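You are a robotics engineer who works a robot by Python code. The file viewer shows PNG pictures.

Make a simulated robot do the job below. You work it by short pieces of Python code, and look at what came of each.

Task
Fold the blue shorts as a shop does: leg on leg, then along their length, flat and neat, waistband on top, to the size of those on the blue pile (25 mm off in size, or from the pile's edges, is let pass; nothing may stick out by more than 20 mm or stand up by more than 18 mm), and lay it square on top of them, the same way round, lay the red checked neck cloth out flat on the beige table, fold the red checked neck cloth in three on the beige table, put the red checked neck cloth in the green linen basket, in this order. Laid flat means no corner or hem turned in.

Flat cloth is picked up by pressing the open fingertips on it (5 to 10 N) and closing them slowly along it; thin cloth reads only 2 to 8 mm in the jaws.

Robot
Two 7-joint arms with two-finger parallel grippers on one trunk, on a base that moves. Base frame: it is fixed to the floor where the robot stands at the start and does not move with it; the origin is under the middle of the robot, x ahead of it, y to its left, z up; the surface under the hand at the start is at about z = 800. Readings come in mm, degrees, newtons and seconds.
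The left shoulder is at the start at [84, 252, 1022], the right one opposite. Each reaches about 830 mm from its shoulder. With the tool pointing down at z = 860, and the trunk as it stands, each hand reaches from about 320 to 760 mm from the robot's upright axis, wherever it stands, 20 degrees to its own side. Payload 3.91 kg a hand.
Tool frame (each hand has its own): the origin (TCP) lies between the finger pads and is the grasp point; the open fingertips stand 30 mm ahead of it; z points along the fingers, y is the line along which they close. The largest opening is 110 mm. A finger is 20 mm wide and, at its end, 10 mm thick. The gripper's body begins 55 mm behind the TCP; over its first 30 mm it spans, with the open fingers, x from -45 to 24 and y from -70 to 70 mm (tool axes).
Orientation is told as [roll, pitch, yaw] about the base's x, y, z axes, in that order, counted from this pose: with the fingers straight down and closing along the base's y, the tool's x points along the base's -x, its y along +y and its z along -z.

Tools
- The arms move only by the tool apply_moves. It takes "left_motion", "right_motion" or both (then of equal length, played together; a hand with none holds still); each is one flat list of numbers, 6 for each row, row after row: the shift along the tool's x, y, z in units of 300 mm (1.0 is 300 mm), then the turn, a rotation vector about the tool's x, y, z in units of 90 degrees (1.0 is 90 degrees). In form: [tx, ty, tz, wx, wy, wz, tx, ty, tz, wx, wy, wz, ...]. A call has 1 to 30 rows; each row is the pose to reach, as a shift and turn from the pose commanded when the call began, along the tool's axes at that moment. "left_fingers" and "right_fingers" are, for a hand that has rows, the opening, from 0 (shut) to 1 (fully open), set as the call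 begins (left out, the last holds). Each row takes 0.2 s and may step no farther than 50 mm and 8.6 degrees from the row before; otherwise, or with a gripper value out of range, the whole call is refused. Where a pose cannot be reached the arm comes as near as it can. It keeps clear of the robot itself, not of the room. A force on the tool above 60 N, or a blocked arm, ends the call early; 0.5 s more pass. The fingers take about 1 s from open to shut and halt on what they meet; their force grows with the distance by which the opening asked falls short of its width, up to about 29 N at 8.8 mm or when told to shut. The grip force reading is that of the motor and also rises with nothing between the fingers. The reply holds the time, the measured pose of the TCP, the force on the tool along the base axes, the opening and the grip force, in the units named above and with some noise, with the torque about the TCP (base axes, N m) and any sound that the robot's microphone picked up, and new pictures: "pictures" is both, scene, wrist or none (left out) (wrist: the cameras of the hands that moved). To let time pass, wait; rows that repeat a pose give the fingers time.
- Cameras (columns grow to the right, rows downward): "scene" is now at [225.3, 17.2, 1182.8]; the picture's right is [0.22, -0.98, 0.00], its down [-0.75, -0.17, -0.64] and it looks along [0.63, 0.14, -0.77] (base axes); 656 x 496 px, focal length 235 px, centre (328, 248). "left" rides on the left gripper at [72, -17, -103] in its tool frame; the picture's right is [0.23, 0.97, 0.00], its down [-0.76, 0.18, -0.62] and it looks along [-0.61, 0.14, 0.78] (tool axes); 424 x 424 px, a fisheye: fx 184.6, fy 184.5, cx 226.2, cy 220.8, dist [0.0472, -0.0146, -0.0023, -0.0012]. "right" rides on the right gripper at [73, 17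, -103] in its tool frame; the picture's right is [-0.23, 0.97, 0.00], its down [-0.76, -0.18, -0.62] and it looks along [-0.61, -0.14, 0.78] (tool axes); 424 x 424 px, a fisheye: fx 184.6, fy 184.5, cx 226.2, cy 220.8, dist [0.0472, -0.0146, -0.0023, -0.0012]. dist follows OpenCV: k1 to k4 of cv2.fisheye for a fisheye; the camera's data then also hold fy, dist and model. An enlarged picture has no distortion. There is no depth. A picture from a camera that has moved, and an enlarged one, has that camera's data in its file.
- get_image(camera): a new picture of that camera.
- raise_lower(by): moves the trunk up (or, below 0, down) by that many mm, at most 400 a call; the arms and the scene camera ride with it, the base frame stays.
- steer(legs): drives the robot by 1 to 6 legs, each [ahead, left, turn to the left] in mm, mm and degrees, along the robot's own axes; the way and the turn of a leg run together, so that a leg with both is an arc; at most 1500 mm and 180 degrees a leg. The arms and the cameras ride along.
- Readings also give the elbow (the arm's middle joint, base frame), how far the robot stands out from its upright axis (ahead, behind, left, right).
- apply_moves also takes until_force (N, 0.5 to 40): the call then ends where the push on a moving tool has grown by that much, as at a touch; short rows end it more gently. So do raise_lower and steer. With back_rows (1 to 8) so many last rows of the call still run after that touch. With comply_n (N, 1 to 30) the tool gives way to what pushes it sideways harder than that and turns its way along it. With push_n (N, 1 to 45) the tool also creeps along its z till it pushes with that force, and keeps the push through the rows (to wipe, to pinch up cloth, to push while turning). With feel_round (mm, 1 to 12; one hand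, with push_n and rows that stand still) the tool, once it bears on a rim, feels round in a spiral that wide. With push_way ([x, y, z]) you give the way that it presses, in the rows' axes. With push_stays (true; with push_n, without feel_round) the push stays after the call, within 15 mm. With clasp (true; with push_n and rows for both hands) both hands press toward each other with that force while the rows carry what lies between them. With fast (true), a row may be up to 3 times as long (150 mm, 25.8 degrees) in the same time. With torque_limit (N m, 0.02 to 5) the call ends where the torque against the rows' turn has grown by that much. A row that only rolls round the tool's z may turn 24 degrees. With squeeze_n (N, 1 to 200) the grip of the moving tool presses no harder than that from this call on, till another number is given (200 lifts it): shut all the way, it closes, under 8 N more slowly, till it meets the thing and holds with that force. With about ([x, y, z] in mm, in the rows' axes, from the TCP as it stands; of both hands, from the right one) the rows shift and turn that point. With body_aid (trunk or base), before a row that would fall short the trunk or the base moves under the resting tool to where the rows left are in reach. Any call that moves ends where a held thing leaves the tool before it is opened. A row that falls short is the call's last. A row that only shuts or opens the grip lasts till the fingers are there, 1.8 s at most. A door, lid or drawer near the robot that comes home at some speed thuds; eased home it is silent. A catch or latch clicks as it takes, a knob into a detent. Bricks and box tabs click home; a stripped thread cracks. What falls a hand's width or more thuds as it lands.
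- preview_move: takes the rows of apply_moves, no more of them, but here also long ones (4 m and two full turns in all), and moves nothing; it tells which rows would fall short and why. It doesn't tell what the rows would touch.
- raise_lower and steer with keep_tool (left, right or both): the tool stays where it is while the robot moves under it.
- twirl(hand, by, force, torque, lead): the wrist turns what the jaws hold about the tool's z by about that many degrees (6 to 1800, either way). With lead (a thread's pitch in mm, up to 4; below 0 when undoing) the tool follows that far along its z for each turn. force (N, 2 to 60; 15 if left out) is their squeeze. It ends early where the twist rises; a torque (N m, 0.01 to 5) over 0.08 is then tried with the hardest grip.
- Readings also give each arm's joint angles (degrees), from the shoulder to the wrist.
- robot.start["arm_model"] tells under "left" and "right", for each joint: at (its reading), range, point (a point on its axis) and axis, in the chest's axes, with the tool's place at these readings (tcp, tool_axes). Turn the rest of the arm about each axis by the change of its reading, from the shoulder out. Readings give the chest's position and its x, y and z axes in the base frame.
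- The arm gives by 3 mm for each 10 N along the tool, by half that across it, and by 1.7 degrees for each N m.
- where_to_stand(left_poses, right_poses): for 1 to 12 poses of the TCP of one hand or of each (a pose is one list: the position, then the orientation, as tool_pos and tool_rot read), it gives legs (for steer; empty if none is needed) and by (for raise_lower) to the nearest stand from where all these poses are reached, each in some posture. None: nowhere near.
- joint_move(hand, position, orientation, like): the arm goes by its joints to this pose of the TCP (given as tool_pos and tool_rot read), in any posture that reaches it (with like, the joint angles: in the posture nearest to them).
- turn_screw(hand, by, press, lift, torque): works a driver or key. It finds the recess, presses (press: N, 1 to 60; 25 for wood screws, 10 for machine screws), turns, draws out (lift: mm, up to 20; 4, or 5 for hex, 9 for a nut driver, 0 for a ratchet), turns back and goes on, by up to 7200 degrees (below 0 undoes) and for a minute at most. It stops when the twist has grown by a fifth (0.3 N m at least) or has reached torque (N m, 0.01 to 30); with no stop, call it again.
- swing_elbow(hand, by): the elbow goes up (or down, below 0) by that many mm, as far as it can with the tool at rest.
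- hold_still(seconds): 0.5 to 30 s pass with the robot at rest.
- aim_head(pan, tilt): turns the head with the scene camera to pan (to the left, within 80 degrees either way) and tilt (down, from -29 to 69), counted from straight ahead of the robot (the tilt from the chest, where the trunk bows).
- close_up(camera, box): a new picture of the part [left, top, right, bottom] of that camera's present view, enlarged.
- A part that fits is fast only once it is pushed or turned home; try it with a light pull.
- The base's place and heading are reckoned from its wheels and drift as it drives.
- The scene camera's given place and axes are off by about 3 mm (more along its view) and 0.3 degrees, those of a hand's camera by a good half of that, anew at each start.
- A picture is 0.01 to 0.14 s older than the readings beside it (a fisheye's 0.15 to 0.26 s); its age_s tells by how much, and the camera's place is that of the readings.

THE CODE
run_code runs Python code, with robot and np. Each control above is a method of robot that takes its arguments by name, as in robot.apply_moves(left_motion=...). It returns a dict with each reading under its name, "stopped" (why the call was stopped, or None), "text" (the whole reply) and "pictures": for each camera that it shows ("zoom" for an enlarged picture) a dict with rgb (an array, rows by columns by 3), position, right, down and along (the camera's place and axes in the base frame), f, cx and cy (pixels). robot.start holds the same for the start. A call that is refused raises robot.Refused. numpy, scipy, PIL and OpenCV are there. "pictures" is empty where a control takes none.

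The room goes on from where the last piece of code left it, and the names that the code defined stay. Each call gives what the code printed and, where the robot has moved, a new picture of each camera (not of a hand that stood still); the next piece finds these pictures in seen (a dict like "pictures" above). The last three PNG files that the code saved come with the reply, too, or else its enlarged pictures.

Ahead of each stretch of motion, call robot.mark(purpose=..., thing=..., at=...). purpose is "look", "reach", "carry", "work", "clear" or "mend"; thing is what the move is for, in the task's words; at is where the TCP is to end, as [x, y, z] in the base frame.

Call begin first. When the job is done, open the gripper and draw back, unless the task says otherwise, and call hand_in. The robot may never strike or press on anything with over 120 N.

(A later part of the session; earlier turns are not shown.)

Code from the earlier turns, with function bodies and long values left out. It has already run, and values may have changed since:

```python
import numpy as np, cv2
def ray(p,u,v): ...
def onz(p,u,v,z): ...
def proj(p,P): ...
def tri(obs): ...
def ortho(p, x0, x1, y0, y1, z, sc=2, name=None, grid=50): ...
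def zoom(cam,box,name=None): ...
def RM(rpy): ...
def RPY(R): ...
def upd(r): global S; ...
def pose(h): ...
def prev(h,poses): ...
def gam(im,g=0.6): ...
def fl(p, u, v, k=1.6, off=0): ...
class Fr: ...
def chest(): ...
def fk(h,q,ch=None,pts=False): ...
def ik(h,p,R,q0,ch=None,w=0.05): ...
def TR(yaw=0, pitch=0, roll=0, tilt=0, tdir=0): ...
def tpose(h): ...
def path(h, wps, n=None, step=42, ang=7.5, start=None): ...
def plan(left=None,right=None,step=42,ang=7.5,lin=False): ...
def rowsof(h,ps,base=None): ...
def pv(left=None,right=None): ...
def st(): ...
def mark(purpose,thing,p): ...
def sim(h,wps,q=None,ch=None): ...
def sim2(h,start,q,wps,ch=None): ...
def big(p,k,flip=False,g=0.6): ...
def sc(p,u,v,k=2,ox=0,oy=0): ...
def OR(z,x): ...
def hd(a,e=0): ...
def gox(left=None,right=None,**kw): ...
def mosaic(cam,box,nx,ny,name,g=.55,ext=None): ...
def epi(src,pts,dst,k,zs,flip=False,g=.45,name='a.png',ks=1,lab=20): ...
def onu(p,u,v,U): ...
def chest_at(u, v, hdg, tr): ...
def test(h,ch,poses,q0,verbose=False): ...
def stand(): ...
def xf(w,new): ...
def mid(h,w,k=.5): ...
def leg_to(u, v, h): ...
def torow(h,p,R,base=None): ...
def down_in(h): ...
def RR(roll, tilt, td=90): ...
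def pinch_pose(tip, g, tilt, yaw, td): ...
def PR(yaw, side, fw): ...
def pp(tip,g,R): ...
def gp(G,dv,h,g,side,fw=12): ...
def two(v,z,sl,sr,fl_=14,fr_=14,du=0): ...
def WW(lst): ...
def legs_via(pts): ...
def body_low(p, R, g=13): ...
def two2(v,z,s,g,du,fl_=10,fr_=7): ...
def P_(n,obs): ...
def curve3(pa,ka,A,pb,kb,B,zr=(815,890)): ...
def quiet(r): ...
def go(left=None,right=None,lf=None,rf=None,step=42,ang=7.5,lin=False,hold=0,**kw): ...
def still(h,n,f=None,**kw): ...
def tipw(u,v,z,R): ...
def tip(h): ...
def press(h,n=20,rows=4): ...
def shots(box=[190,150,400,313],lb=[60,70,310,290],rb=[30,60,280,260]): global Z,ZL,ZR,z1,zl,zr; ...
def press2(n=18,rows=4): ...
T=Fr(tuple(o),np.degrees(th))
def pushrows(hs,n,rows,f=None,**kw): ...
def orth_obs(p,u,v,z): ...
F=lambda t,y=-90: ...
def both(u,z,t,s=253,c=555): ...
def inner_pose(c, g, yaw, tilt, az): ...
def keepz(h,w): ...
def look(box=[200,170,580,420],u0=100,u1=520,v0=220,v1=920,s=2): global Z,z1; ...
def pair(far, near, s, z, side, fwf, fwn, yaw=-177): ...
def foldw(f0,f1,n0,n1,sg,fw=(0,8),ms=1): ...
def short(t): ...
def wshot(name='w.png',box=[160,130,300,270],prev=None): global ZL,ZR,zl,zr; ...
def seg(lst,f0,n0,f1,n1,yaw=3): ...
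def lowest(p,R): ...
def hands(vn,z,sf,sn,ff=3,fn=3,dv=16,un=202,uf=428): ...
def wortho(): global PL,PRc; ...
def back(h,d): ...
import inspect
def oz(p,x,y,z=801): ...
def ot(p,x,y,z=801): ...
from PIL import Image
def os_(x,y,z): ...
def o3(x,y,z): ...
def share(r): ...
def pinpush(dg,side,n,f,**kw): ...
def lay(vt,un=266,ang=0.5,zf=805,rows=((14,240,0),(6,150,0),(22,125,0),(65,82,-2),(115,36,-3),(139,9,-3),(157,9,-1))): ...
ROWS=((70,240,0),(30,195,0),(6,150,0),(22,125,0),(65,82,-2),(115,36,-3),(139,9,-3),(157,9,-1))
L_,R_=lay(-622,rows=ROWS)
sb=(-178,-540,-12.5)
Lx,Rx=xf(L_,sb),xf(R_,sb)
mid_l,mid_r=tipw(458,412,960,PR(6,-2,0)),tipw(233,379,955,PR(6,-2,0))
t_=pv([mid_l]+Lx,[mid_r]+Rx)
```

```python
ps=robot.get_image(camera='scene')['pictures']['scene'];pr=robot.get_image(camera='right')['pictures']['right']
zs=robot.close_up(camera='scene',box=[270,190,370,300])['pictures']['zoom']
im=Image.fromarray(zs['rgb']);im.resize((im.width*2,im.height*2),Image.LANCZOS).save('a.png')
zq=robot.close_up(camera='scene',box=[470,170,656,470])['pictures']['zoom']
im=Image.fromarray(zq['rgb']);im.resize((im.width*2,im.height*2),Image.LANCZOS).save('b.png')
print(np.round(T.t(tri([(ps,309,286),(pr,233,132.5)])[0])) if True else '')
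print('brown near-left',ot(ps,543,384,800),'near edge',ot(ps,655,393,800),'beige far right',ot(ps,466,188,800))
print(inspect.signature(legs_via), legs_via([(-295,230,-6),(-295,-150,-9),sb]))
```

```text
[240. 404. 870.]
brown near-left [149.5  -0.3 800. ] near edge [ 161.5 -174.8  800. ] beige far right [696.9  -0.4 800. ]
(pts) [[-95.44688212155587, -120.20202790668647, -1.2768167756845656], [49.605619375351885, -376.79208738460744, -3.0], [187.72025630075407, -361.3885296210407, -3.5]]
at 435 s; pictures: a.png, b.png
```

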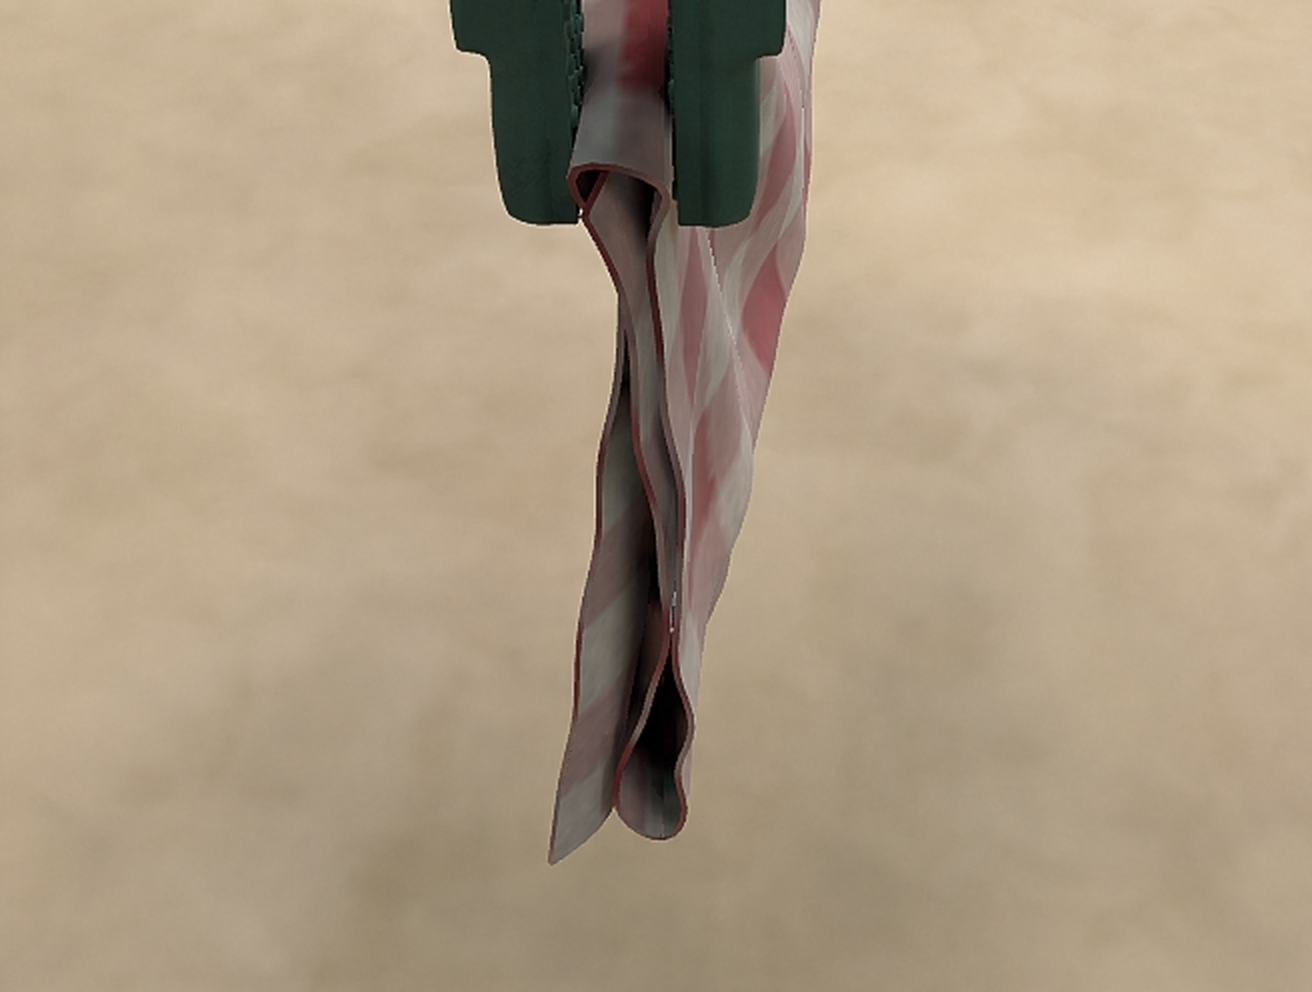

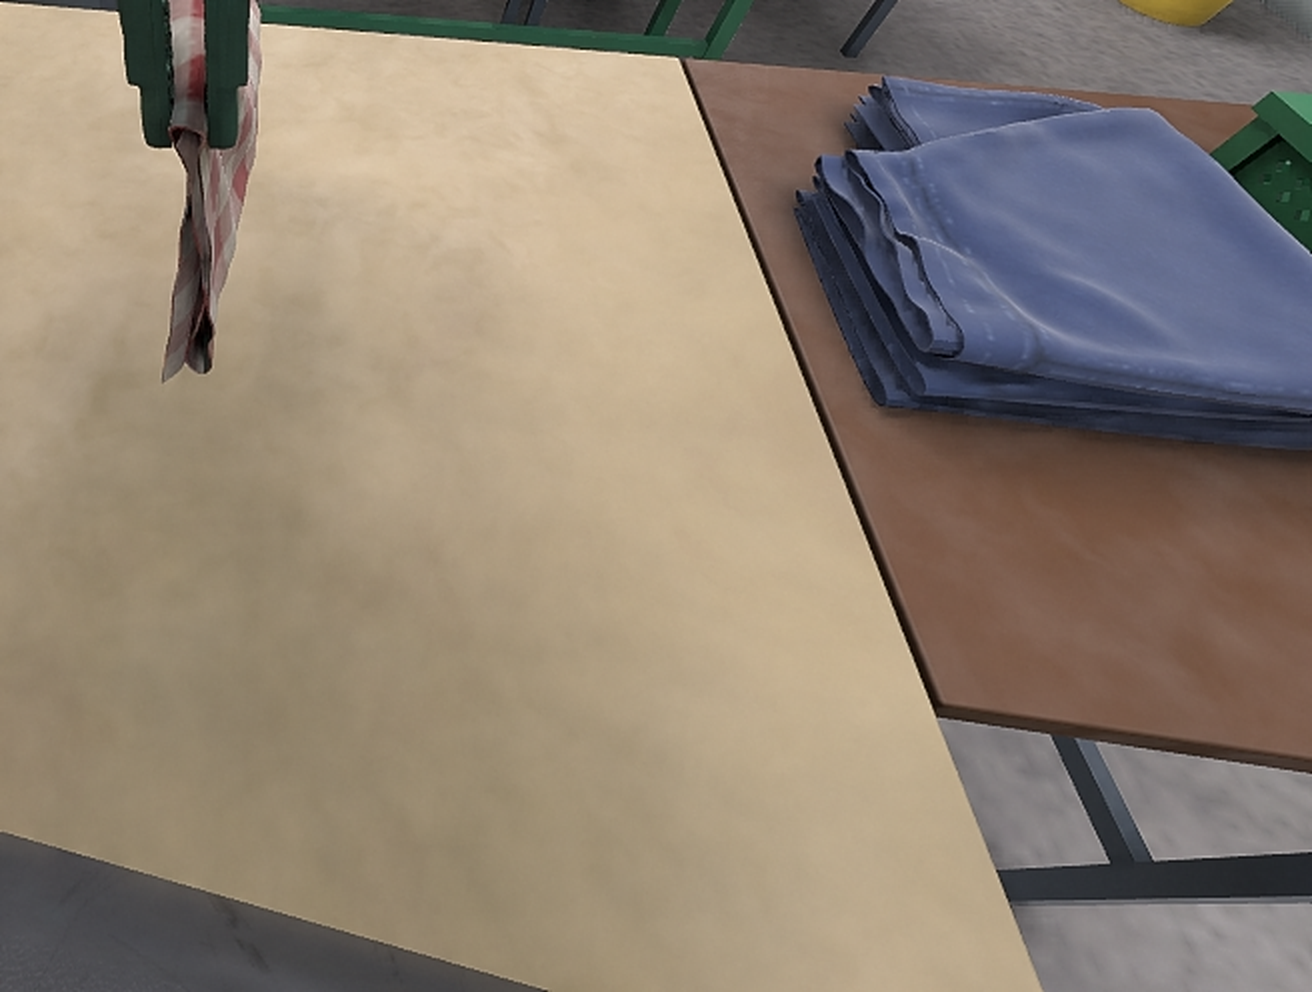

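```python
ROWS=((70,270,0),(30,225,0),(4,180,0),(26,158,0),(75,115,-2),(135,48,-3),(170,9,-3))
L_,R_=lay(-622,rows=ROWS)
for sb in ((-170,-525,-13),(-170,-515,-15),(-165,-530,-13)):
    Lx,Rx=xf(L_,sb),xf(R_,sb)
    up_l,up_r=tipw(474,428,1082,PR(6,0,8)),tipw(249.5,395,1078,PR(6,0,2))
    print(sb,np.round(Lx[0][0]),np.round(Rx[0][0]),np.round(Lx[-1][0]),np.round(Rx[-1][0]))
    print('   ',pv([up_l]+Lx[1:],[up_r]+Rx[1:])[:420])
```

```text
(-170, -525, -13) [ 471.  411. 1107.] [ 247.  377. 1103.] [457. 512. 846.] [232. 477. 842.]
    right hand would fall short: row 7 (row 7: the arm would meet the robot's body; short by 9.0 mm and 0.0 degrees; another posture of the arm reaches the last pose; with body_aid the robot looks for a place from which the rows are in reach)
(-170, -515, -15) [ 470.  425. 1107.] [ 247.  382. 1103.] [452. 525. 846.] [229. 482. 842.]
    right hand would fall short: row 7 (row 7: the arm would meet the robot's body; short by 26.0 mm and 0.0 degrees; no clear posture reaches the last pose from here; it does with the base 71.0 mm ahead and 71.0 to the left; it does with the tool turned by [7.0, 13.0, 0.0] degrees about the base axes; with body_aid the robot looks for a place from which the rows are in reach)
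(-165, -530, -13) [ 465.  416. 1107.] [ 241.  381. 1103.] [451. 516. 846.] [226. 482. 842.]
    right hand would fall short: row 7 (row 7: the arm would meet the robot's body; short by 26.0 mm and 0.0 degrees; no clear posture reaches the last pose from here; it does with the base 71.0 mm ahead and 71.0 to the left; it does with the tool turned by [7.0, 13.0, 0.0] degrees about the base axes; with body_aid the robot looks for a place from which the rows are in reach)
at 435 s; pictures: scene
```

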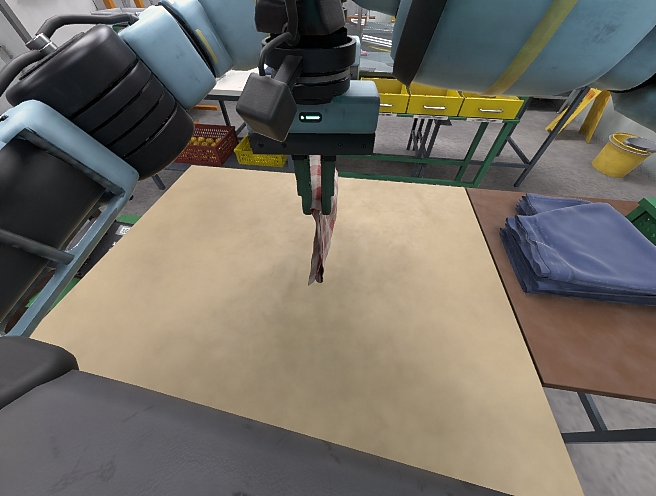

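```python
sb=(-172,-505,-13)
Lx,Rx=xf(L_,sb),xf(R_,sb)
t_=pv([up_l]+Lx[1:],[up_r]+Rx[1:]);print(t_[:300])
if 'every row' in t_:
    mark('carry','red checked neck cloth',np.array([266,-515,1108.]))
    r=gox([up_l],[up_r],step=24)
    r=robot.steer(legs=legs_via([(-295,235,-6),(-295,-130,-9),sb]));upd(r)
    st();wortho()
```

```text
left hand would fall short: row 2, 3 (row 2: the arm is stretched; short by 6.0 mm and 1.0 degrees; another posture of the arm reaches the last pose; with body_aid the robot looks for a place from which the rows are in reach)
at 435 s; pictures: scene
```

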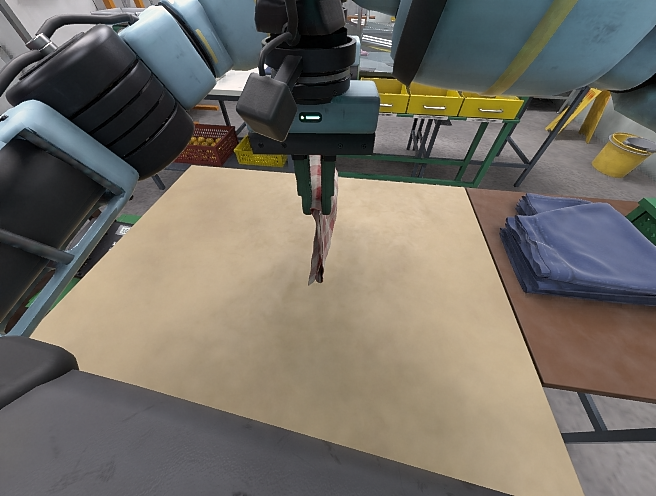

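```python
def lay(vt,un=266,ang=0.5,zf=805,rows=None):
    L_=[];R_=[]
    d=np.array([np.cos(np.radians(ang)),np.sin(np.radians(ang))])*227.2
    for dv,z,sf,sn,ff in rows:
        L_.append(tipw(un+d[0],vt+dv+d[1],zf+z+2,PR(ang-2.5,sf,ff)));R_.append(tipw(un,vt+dv,zf+z-2,PR(ang-2.5,sn,0)))
    return L_,R_
ROWS=((30,225,-5,-2,8),(4,180,-7,-4,7),(26,158,-5,-3,5),(75,115,-3,-2,3),(135,48,-2,0,0),(170,9,-2,0,0))
L_,R_=lay(-622,rows=ROWS)
ok=[]
for sb in ((-172,-500,-13),(-172,-485,-13),(-172,-520,-13),(-172,-510,-13)):
    Lx,Rx=xf(L_,sb),xf(R_,sb)
    t_=pv([up_l]+Lx,[up_r]+Rx);print(sb,t_[:200]);ok.append('every row' in t_)
if ok[-1] and ok[0]:
    sb=(-172,-506,-13)
    mark('carry','red checked neck cloth',np.array([266,-515,1108.]))
    r=gox([up_l],[up_r],step=24)
    r=robot.steer(legs=legs_via([(-295,235,-6),(-295,-130,-9),sb]));upd(r)
    st();wortho()
```

```text
(-172, -500, -13) every row is in reach
(-172, -485, -13) every row is in reach
(-172, -520, -13) every row is in reach
(-172, -510, -13) every row is in reach
left [ 487.8 -511.7 1112.2] [-1.  -7.7 -1.5] F [-0.7 -0.6 -0.5] gap 4.9 27.8 q [ 137   13  -76   52   86 -108   50] elb [ 270.1 -299.9 1175.8]
right [ 263.5 -514.7 1108.3] [ 0.1 -2.1 -2.1] F [ 0.2  0.1 -0.3] gap 12.2 23.1 q [ 145   -3  -79   78  -70  103 -105] elb [ 144.8 -790.2 1215.9]
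t 444.4 robot [-177.3 -505.8] -12.7 trunk [-341.0, 173.0] stopped None
at 444 s; pictures: scene, right, left, w.png
```

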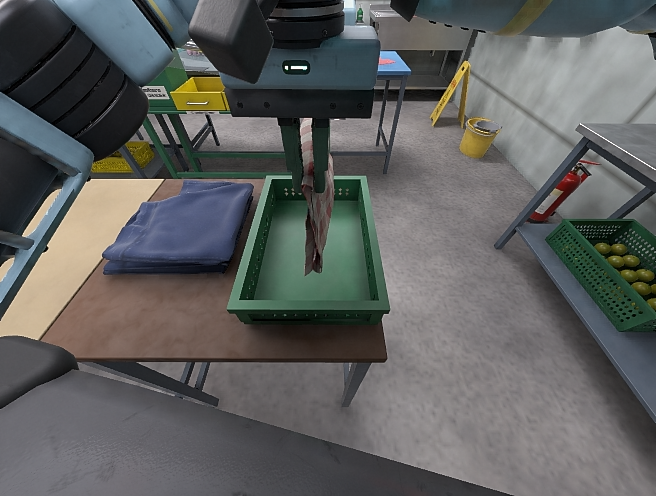

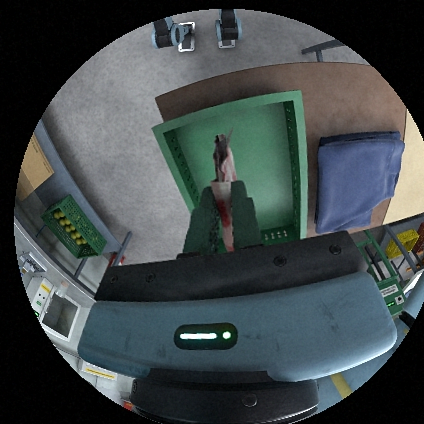

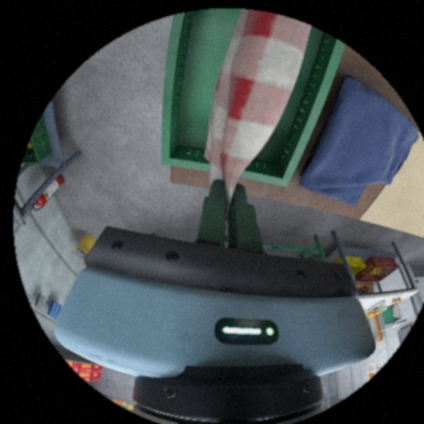

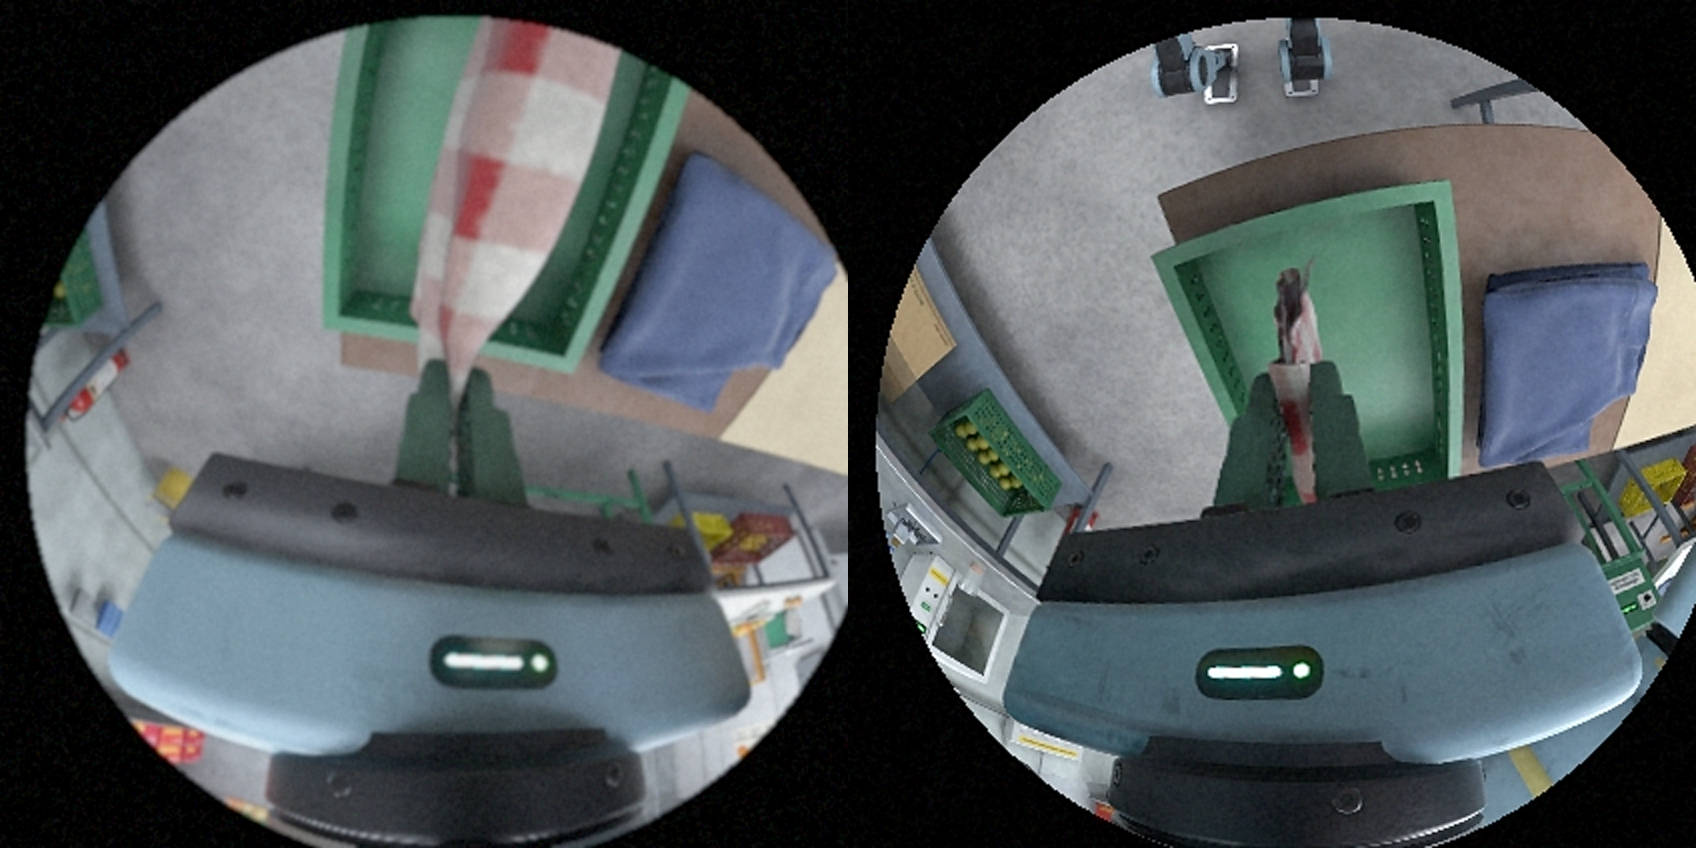

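```python
zs=robot.close_up(camera='scene',box=[200,165,420,335])['pictures']['zoom']
im=Image.fromarray(zs['rgb']);im.resize((im.width*2,im.height*2),Image.LANCZOS).save('a.png')
pl=robot.get_image(camera='left')['pictures']['left']; pr=robot.get_image(camera='right')['pictures']['right']
```

```text
at 446 s; pictures: a.png
```

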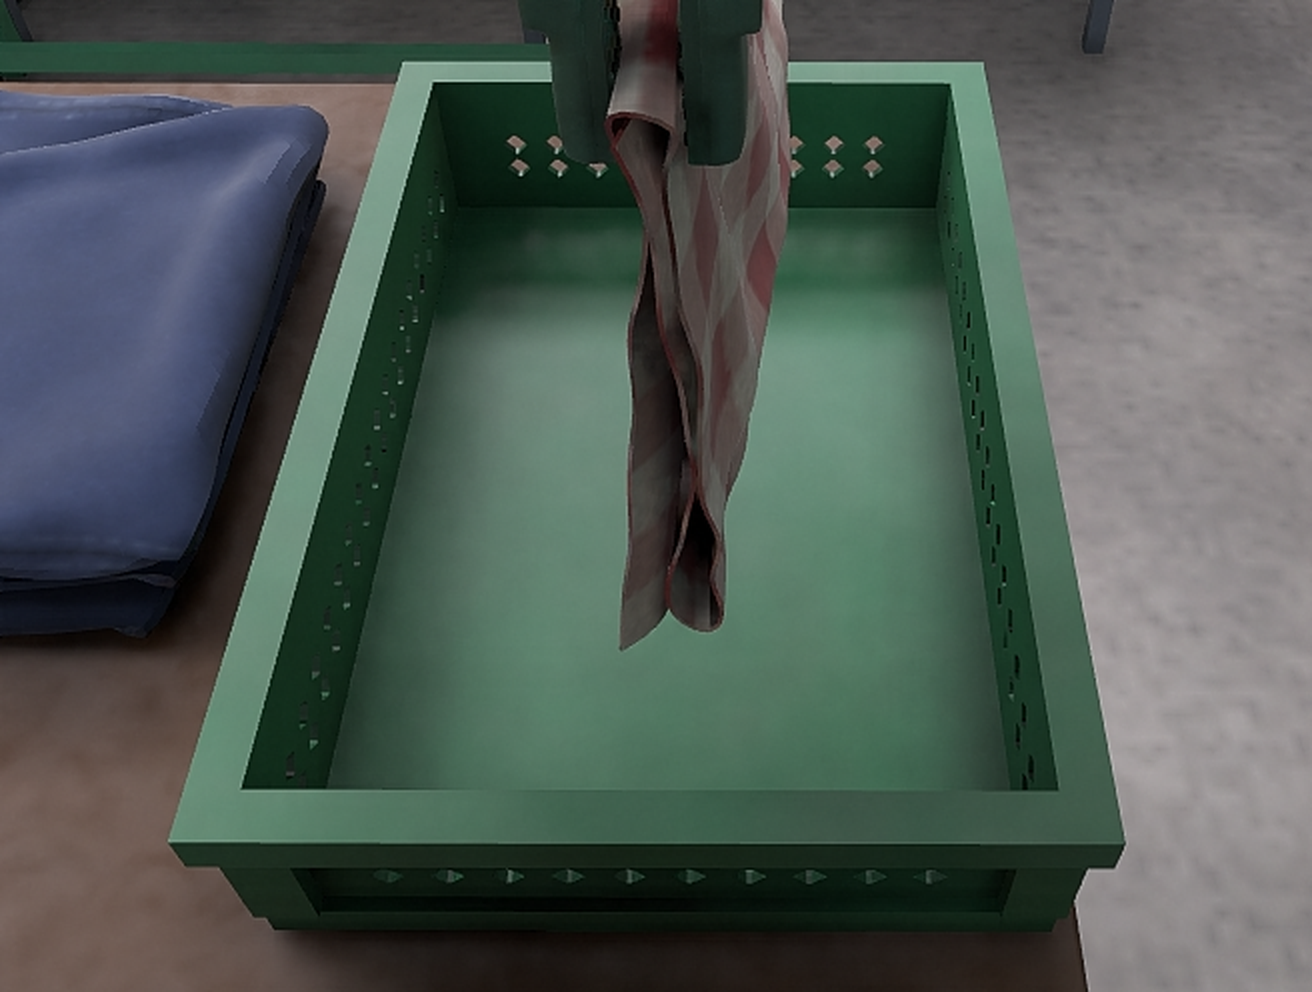

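```python
def T3(obs): 
    o=tri(obs);return np.round(T.t(o[0])),np.round(o[1],1)
print('NL outer',T3([sc(zs,169,842),sc(pr,601,181)]))
print('NR outer',T3([sc(zs,1126,844),sc(pr,304,257)]))
print('FL outer',T3([sc(zs,401,62),sc(pl,571,372)]))
print('FR outer',T3([sc(zs,984,62),sc(pl,324,328)]))
print('FL inner',T3([sc(zs,432,83),sc(pl,563,357)]))
print('FR inner',T3([sc(zs,951,84),sc(pl,339,316)]))
for z in (875,885,890):
    print(z,[ot(zs,x/2,y/2,z)[:2] for x,y in ((241,789),(1058,790),(432,83),(951,84))])
for z in (805,812,820):
    print('floor',z,[ot(zs,x/2,y/2,z)[:2] for x,y in ((329,788),(1010,790),(457,207),(937,208))])
print('foot',ot(zs,276/2,930/2,800),ot(zs,1052/2,932/2,800))
print('tail',T3([sc(zs,621,650),sc(pr,1313-848,255)]),T3([sc(zs,705,631),sc(pr,1290-848,268)]))
print(tip('left'),tip('right'))
```

```text
NL outer (array([ 218., -357.,  851.]), array([3.3, 3.3]))
NR outer (array([ 215., -645.,  859.]), array([1.3, 1.3]))
FL outer (array([ 598., -367.,  877.]), array([2.8, 2.8]))
FR outer (array([ 603., -638.,  875.]), array([0.9, 0.9]))
FL inner (array([ 582., -383.,  876.]), array([2.2, 2.2]))
FR inner (array([ 587., -621.,  874.]), array([0.5, 0.5]))
875 [array([ 223.2, -381.3]), array([ 223.9, -622.5]), array([ 585. , -380.3]), array([ 585.2, -621.8])]
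885 [array([ 218. , -385.6]), array([ 218.6, -620.2]), array([ 570. , -384.6]), array([ 570.1, -619.5])]
890 [array([ 215.4, -387.7]), array([ 216., -619.]), array([ 562.4, -386.7]), array([ 562.6, -618.3])]
floor 805 [array([ 260.1, -382.8]), array([ 260.3, -622.2]), array([ 582.2, -380.5]), array([ 582.4, -622. ])]
floor 812 [array([ 256.5, -385.2]), array([ 256.7, -620.9]), array([ 573.4, -383. ]), array([ 573.5, -620.6])]
floor 820 [array([ 252.3, -388. ]), array([ 252.5, -619.3]), array([ 563.3, -385.8]), array([ 563.5, -619. ])]
foot [ 210.9 -374.2  800. ] [ 211.2 -631.3  800. ]
tail (array([ 251., -497.,  910.]), array([3.2, 3.2])) (array([ 257., -519.,  910.]), array([1.3, 1.3]))
[ 491.8 -512.3 1082.5] [ 264.6 -514.7 1078.3]
at 446 s; pictures: none, as the robot has not moved
```

```python
ROWS=((45,232,-3,-2,8),(8,200,-6,-3,8),(-8,178,-8,-4,8),(2,167,-7,-4,7),(26,157,-6,-3,6),(56,133,-4,-2,5),(104,86,-3,-1,3),(148,38,-2,0,1),(172,11,-2,0,0))
L_,R_=lay(-612,un=272,ang=0.5,rows=ROWS)
t_=pv(L_,R_);print(t_[:400])
if 'every row' in t_:
    mark('carry','red checked neck cloth',R_[-1][0])
    r=gox(L_[:6],R_[:6],step=16)
    st();wortho()
    zs=robot.close_up(camera='scene',box=[200,165,420,335])['pictures']['zoom']
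    im=Image.fromarray(zs['rgb']);im.resize((im.width*2,im.height*2),Image.LANCZOS).save('a.png')
```

```text
every row is in reach
left [ 496.5 -549.8  969.9] [-4.2 -5.1 -1.6] F [-0.6 -0.7 -0.2] gap 4.9 26.5 q [123  13 -77  56  82 -96  53] elb [ 283.7 -304.6 1097.1]
right [ 272.2 -553.9  966.6] [-2.  -0.1 -2. ] F [ 0.1 -0.3 -0.2] gap 12.2 23.0 q [ 134    4  -91   91  -78   92 -104] elb [ 161.  -835.  1151.9]
t 449.8 robot [-177.2 -505.9] -12.7 trunk [-341.0, 173.0] stopped None
at 450 s; pictures: scene, right, left, w.png, a.png
```

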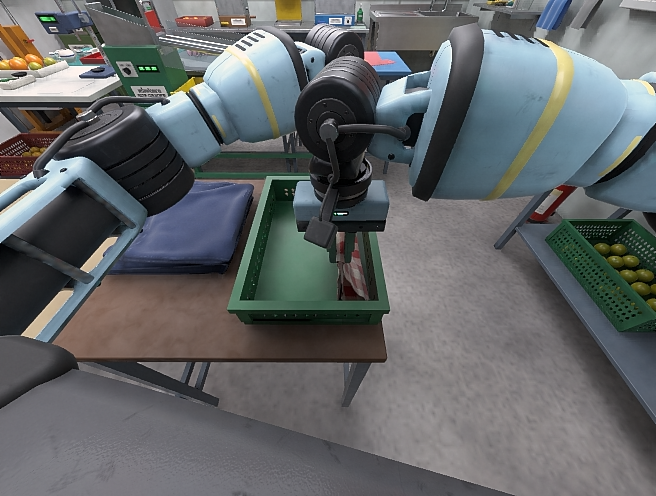

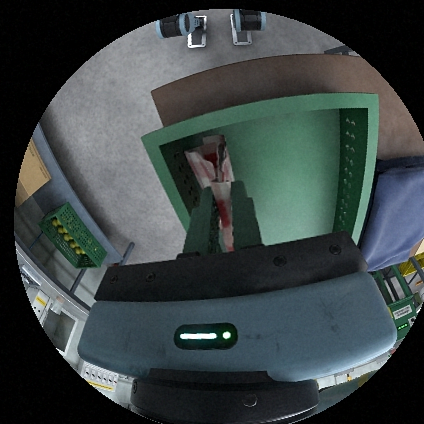

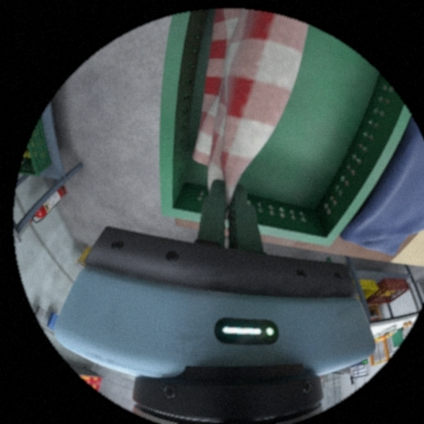

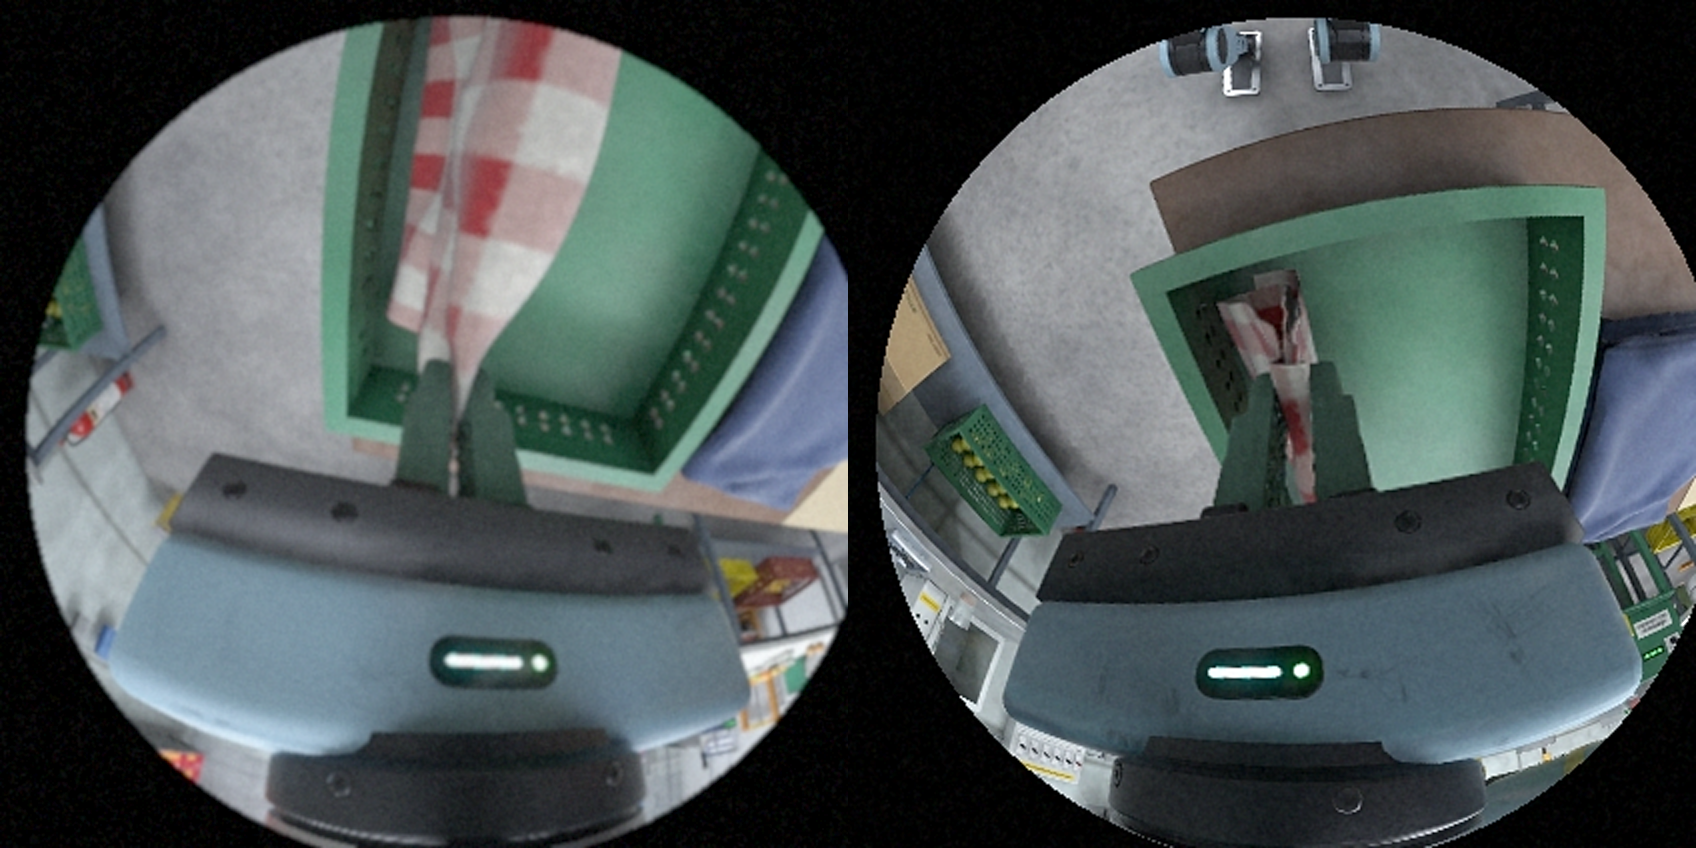

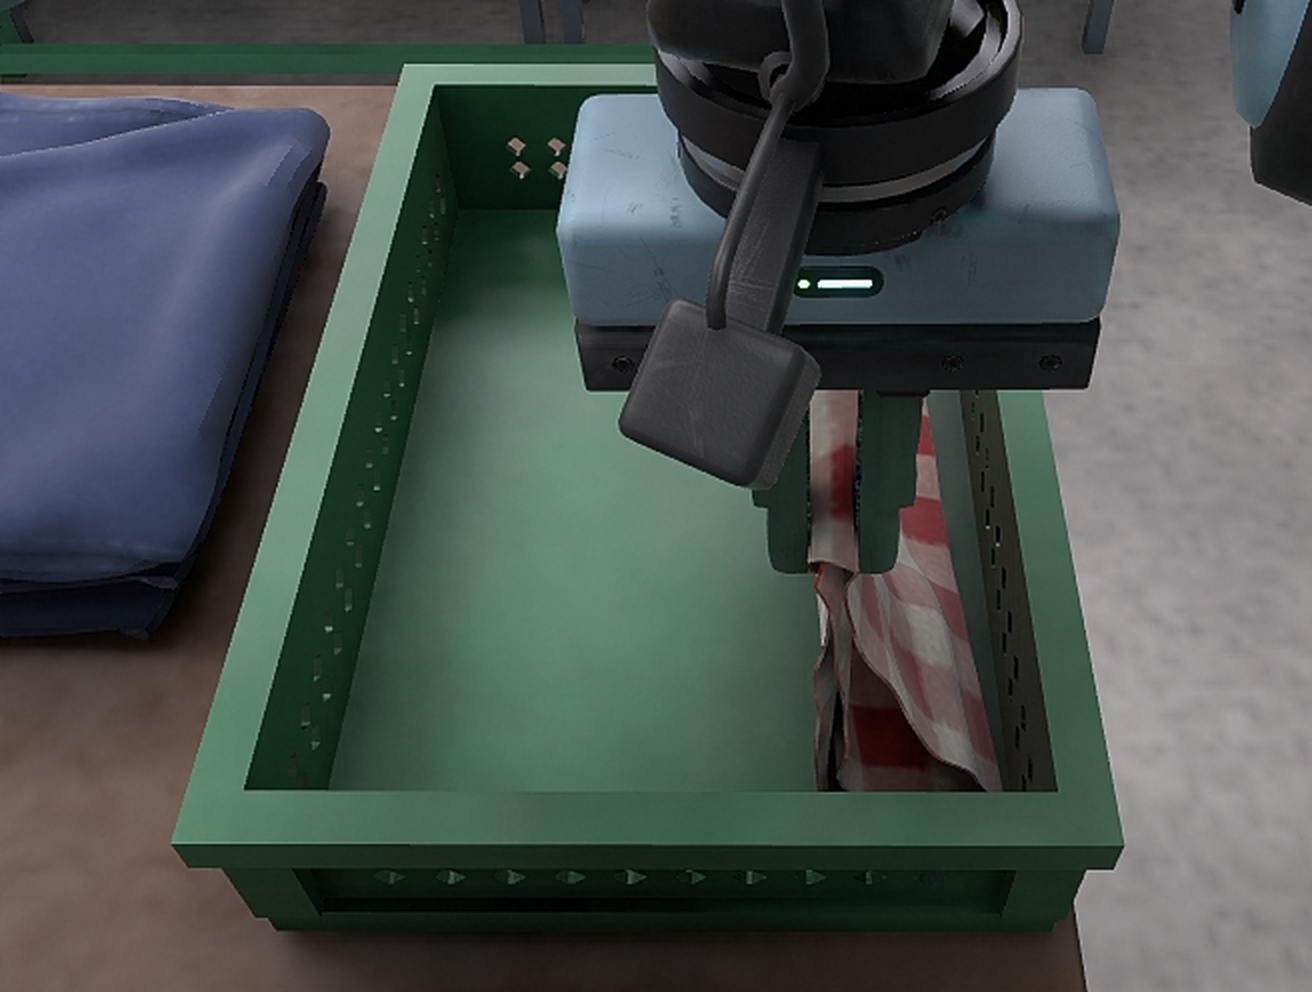

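```python
def sv(z,n,g=0.7):
    a=(255*(z['rgb']/255.)**g).astype(np.uint8)
    im=Image.fromarray(a);im.resize((im.width*2,im.height*2),Image.LANCZOS).save(n)
zc=robot.close_up(camera='right',box=[175,120,250,195])['pictures']['zoom'];sv(zc,'c.png')
zl=robot.close_up(camera='left',box=[170,100,260,190])['pictures']['zoom'];sv(zl,'b.png')
def oz2(z,x,y,h): return ot(z,x/2,y/2,h)[:2]
```

```text
at 450 s; pictures: c.png, b.png
```

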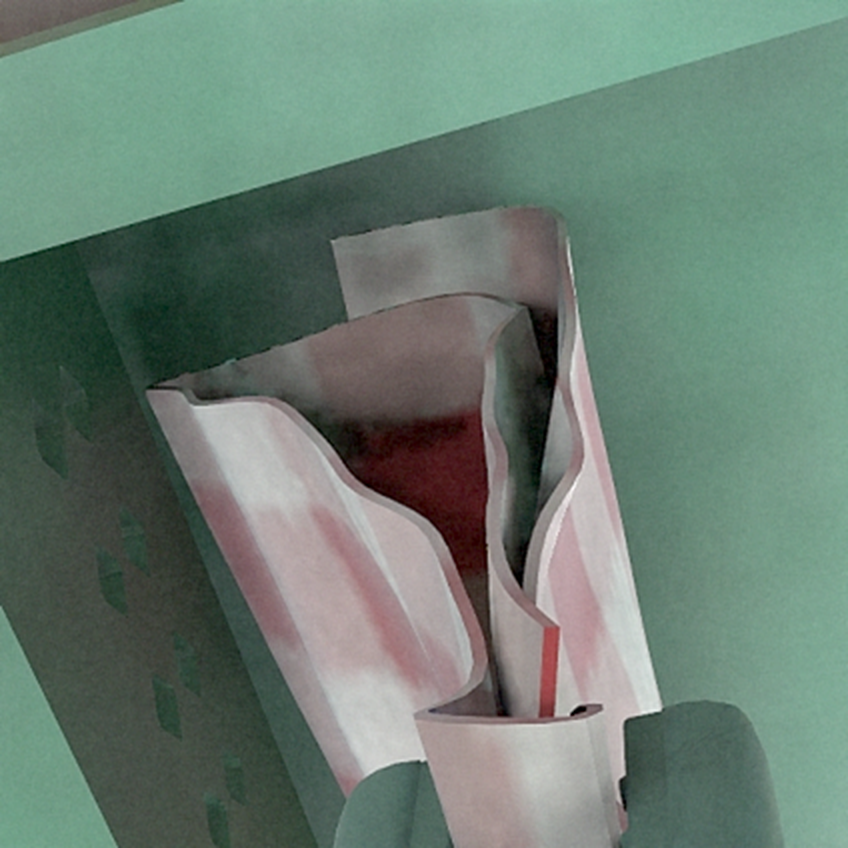

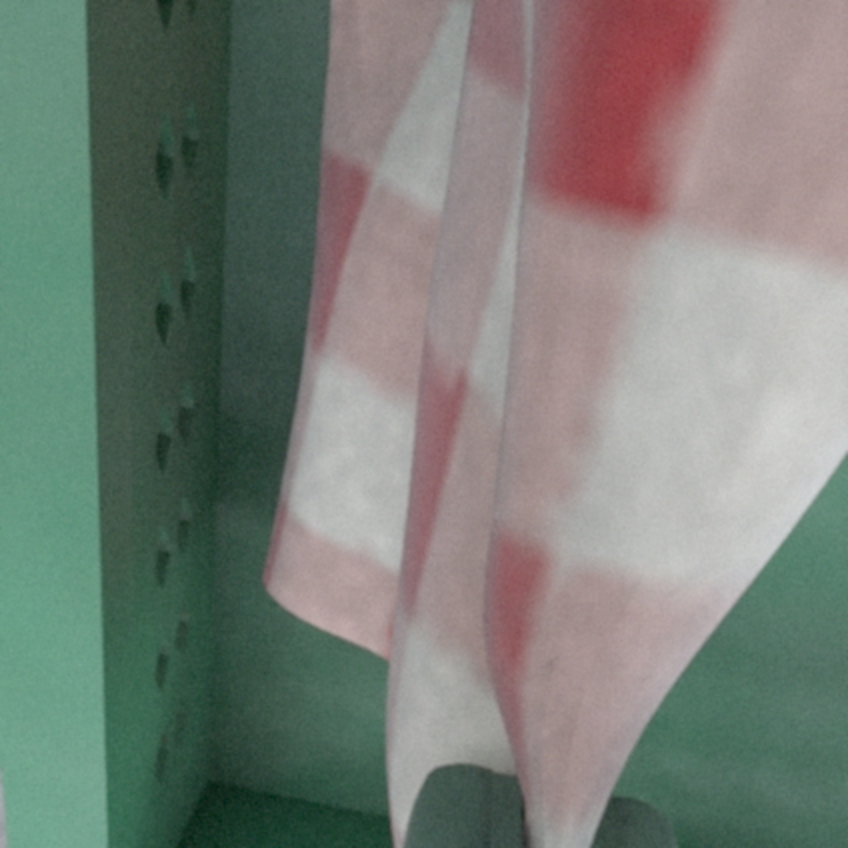

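```python
print('base hem corner',oz2(zc,331,240,805),'base bend',oz2(zc,565,220,812),'loop corner',oz2(zc,147,388,812),'wall foot',oz2(zc,147,372,805),oz2(zc,310,830,805))
print('far corner',oz2(zl,264,580,812),'far wall corner',oz2(zl,212,783,805), oz2(zl,231,20,805))
print(tip('left'),tip('right'))
```

```text
base hem corner [ 250.3 -589.7] base bend [ 254.6 -557.1] loop corner [ 260.6 -620.1] wall foot [ 260.2 -621.6] [ 337.5 -625.4]
far corner [ 535.7 -607.9] far wall corner [ 587.7 -617.6] [ 451.7 -620.1]
[ 499.1 -552.   940.1] [ 272.2 -555.   936.6]
at 450 s; pictures: none, as the robot has not moved
```

```python
RB=lambda s:PR(-2,s,0)
Lw=[tipw(499,-503,897,PR(-2,-3,3)),tipw(499,-458,850,PR(-2,-3,1)),tipw(499,-440,826,RB(-3)),tipw(499,-434,817,RB(-3))]
Rw=[tipw(272,-503,893,RB(-1)),tipw(272,-456,846,RB(0)),tipw(272,-438,822,RB(0)),tipw(272,-432,813,RB(0))]
t_=pv(Lw,Rw);print(t_[:400])
if 'every row' in t_:
    mark('carry','red checked neck cloth',Rw[-1][0])
    r=gox(Lw,Rw,step=16)
    st();wshot(box=[100,90,340,280])
    zs=robot.close_up(camera='scene',box=[200,165,420,335])['pictures']['zoom'];sv(zs,'a.png',.8)
```

```text
every row is in reach
left [ 499.4 -431.5  847.9] [-2.8 -0.4 -1.9] F [-0.4 -0.2  1.5] gap 5.2 27.5 q [112  29 -80  67  82 -90  47] elb [ 275.5 -209.4 1033. ]
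right [ 271.3 -431.7  844.2] [-0.1  0.  -2. ] F [-0.2 -0.8  3.1] gap 12.2 23.0 q [ 117  -15  -94   74  -93   86 -101] elb [ 171.2 -722.9 1054.9]
t 453.4 robot [-177.3 -505.9] -12.7 trunk [-341.0, 173.0] stopped None
at 454 s; pictures: scene, right, left, w.png, a.png
```

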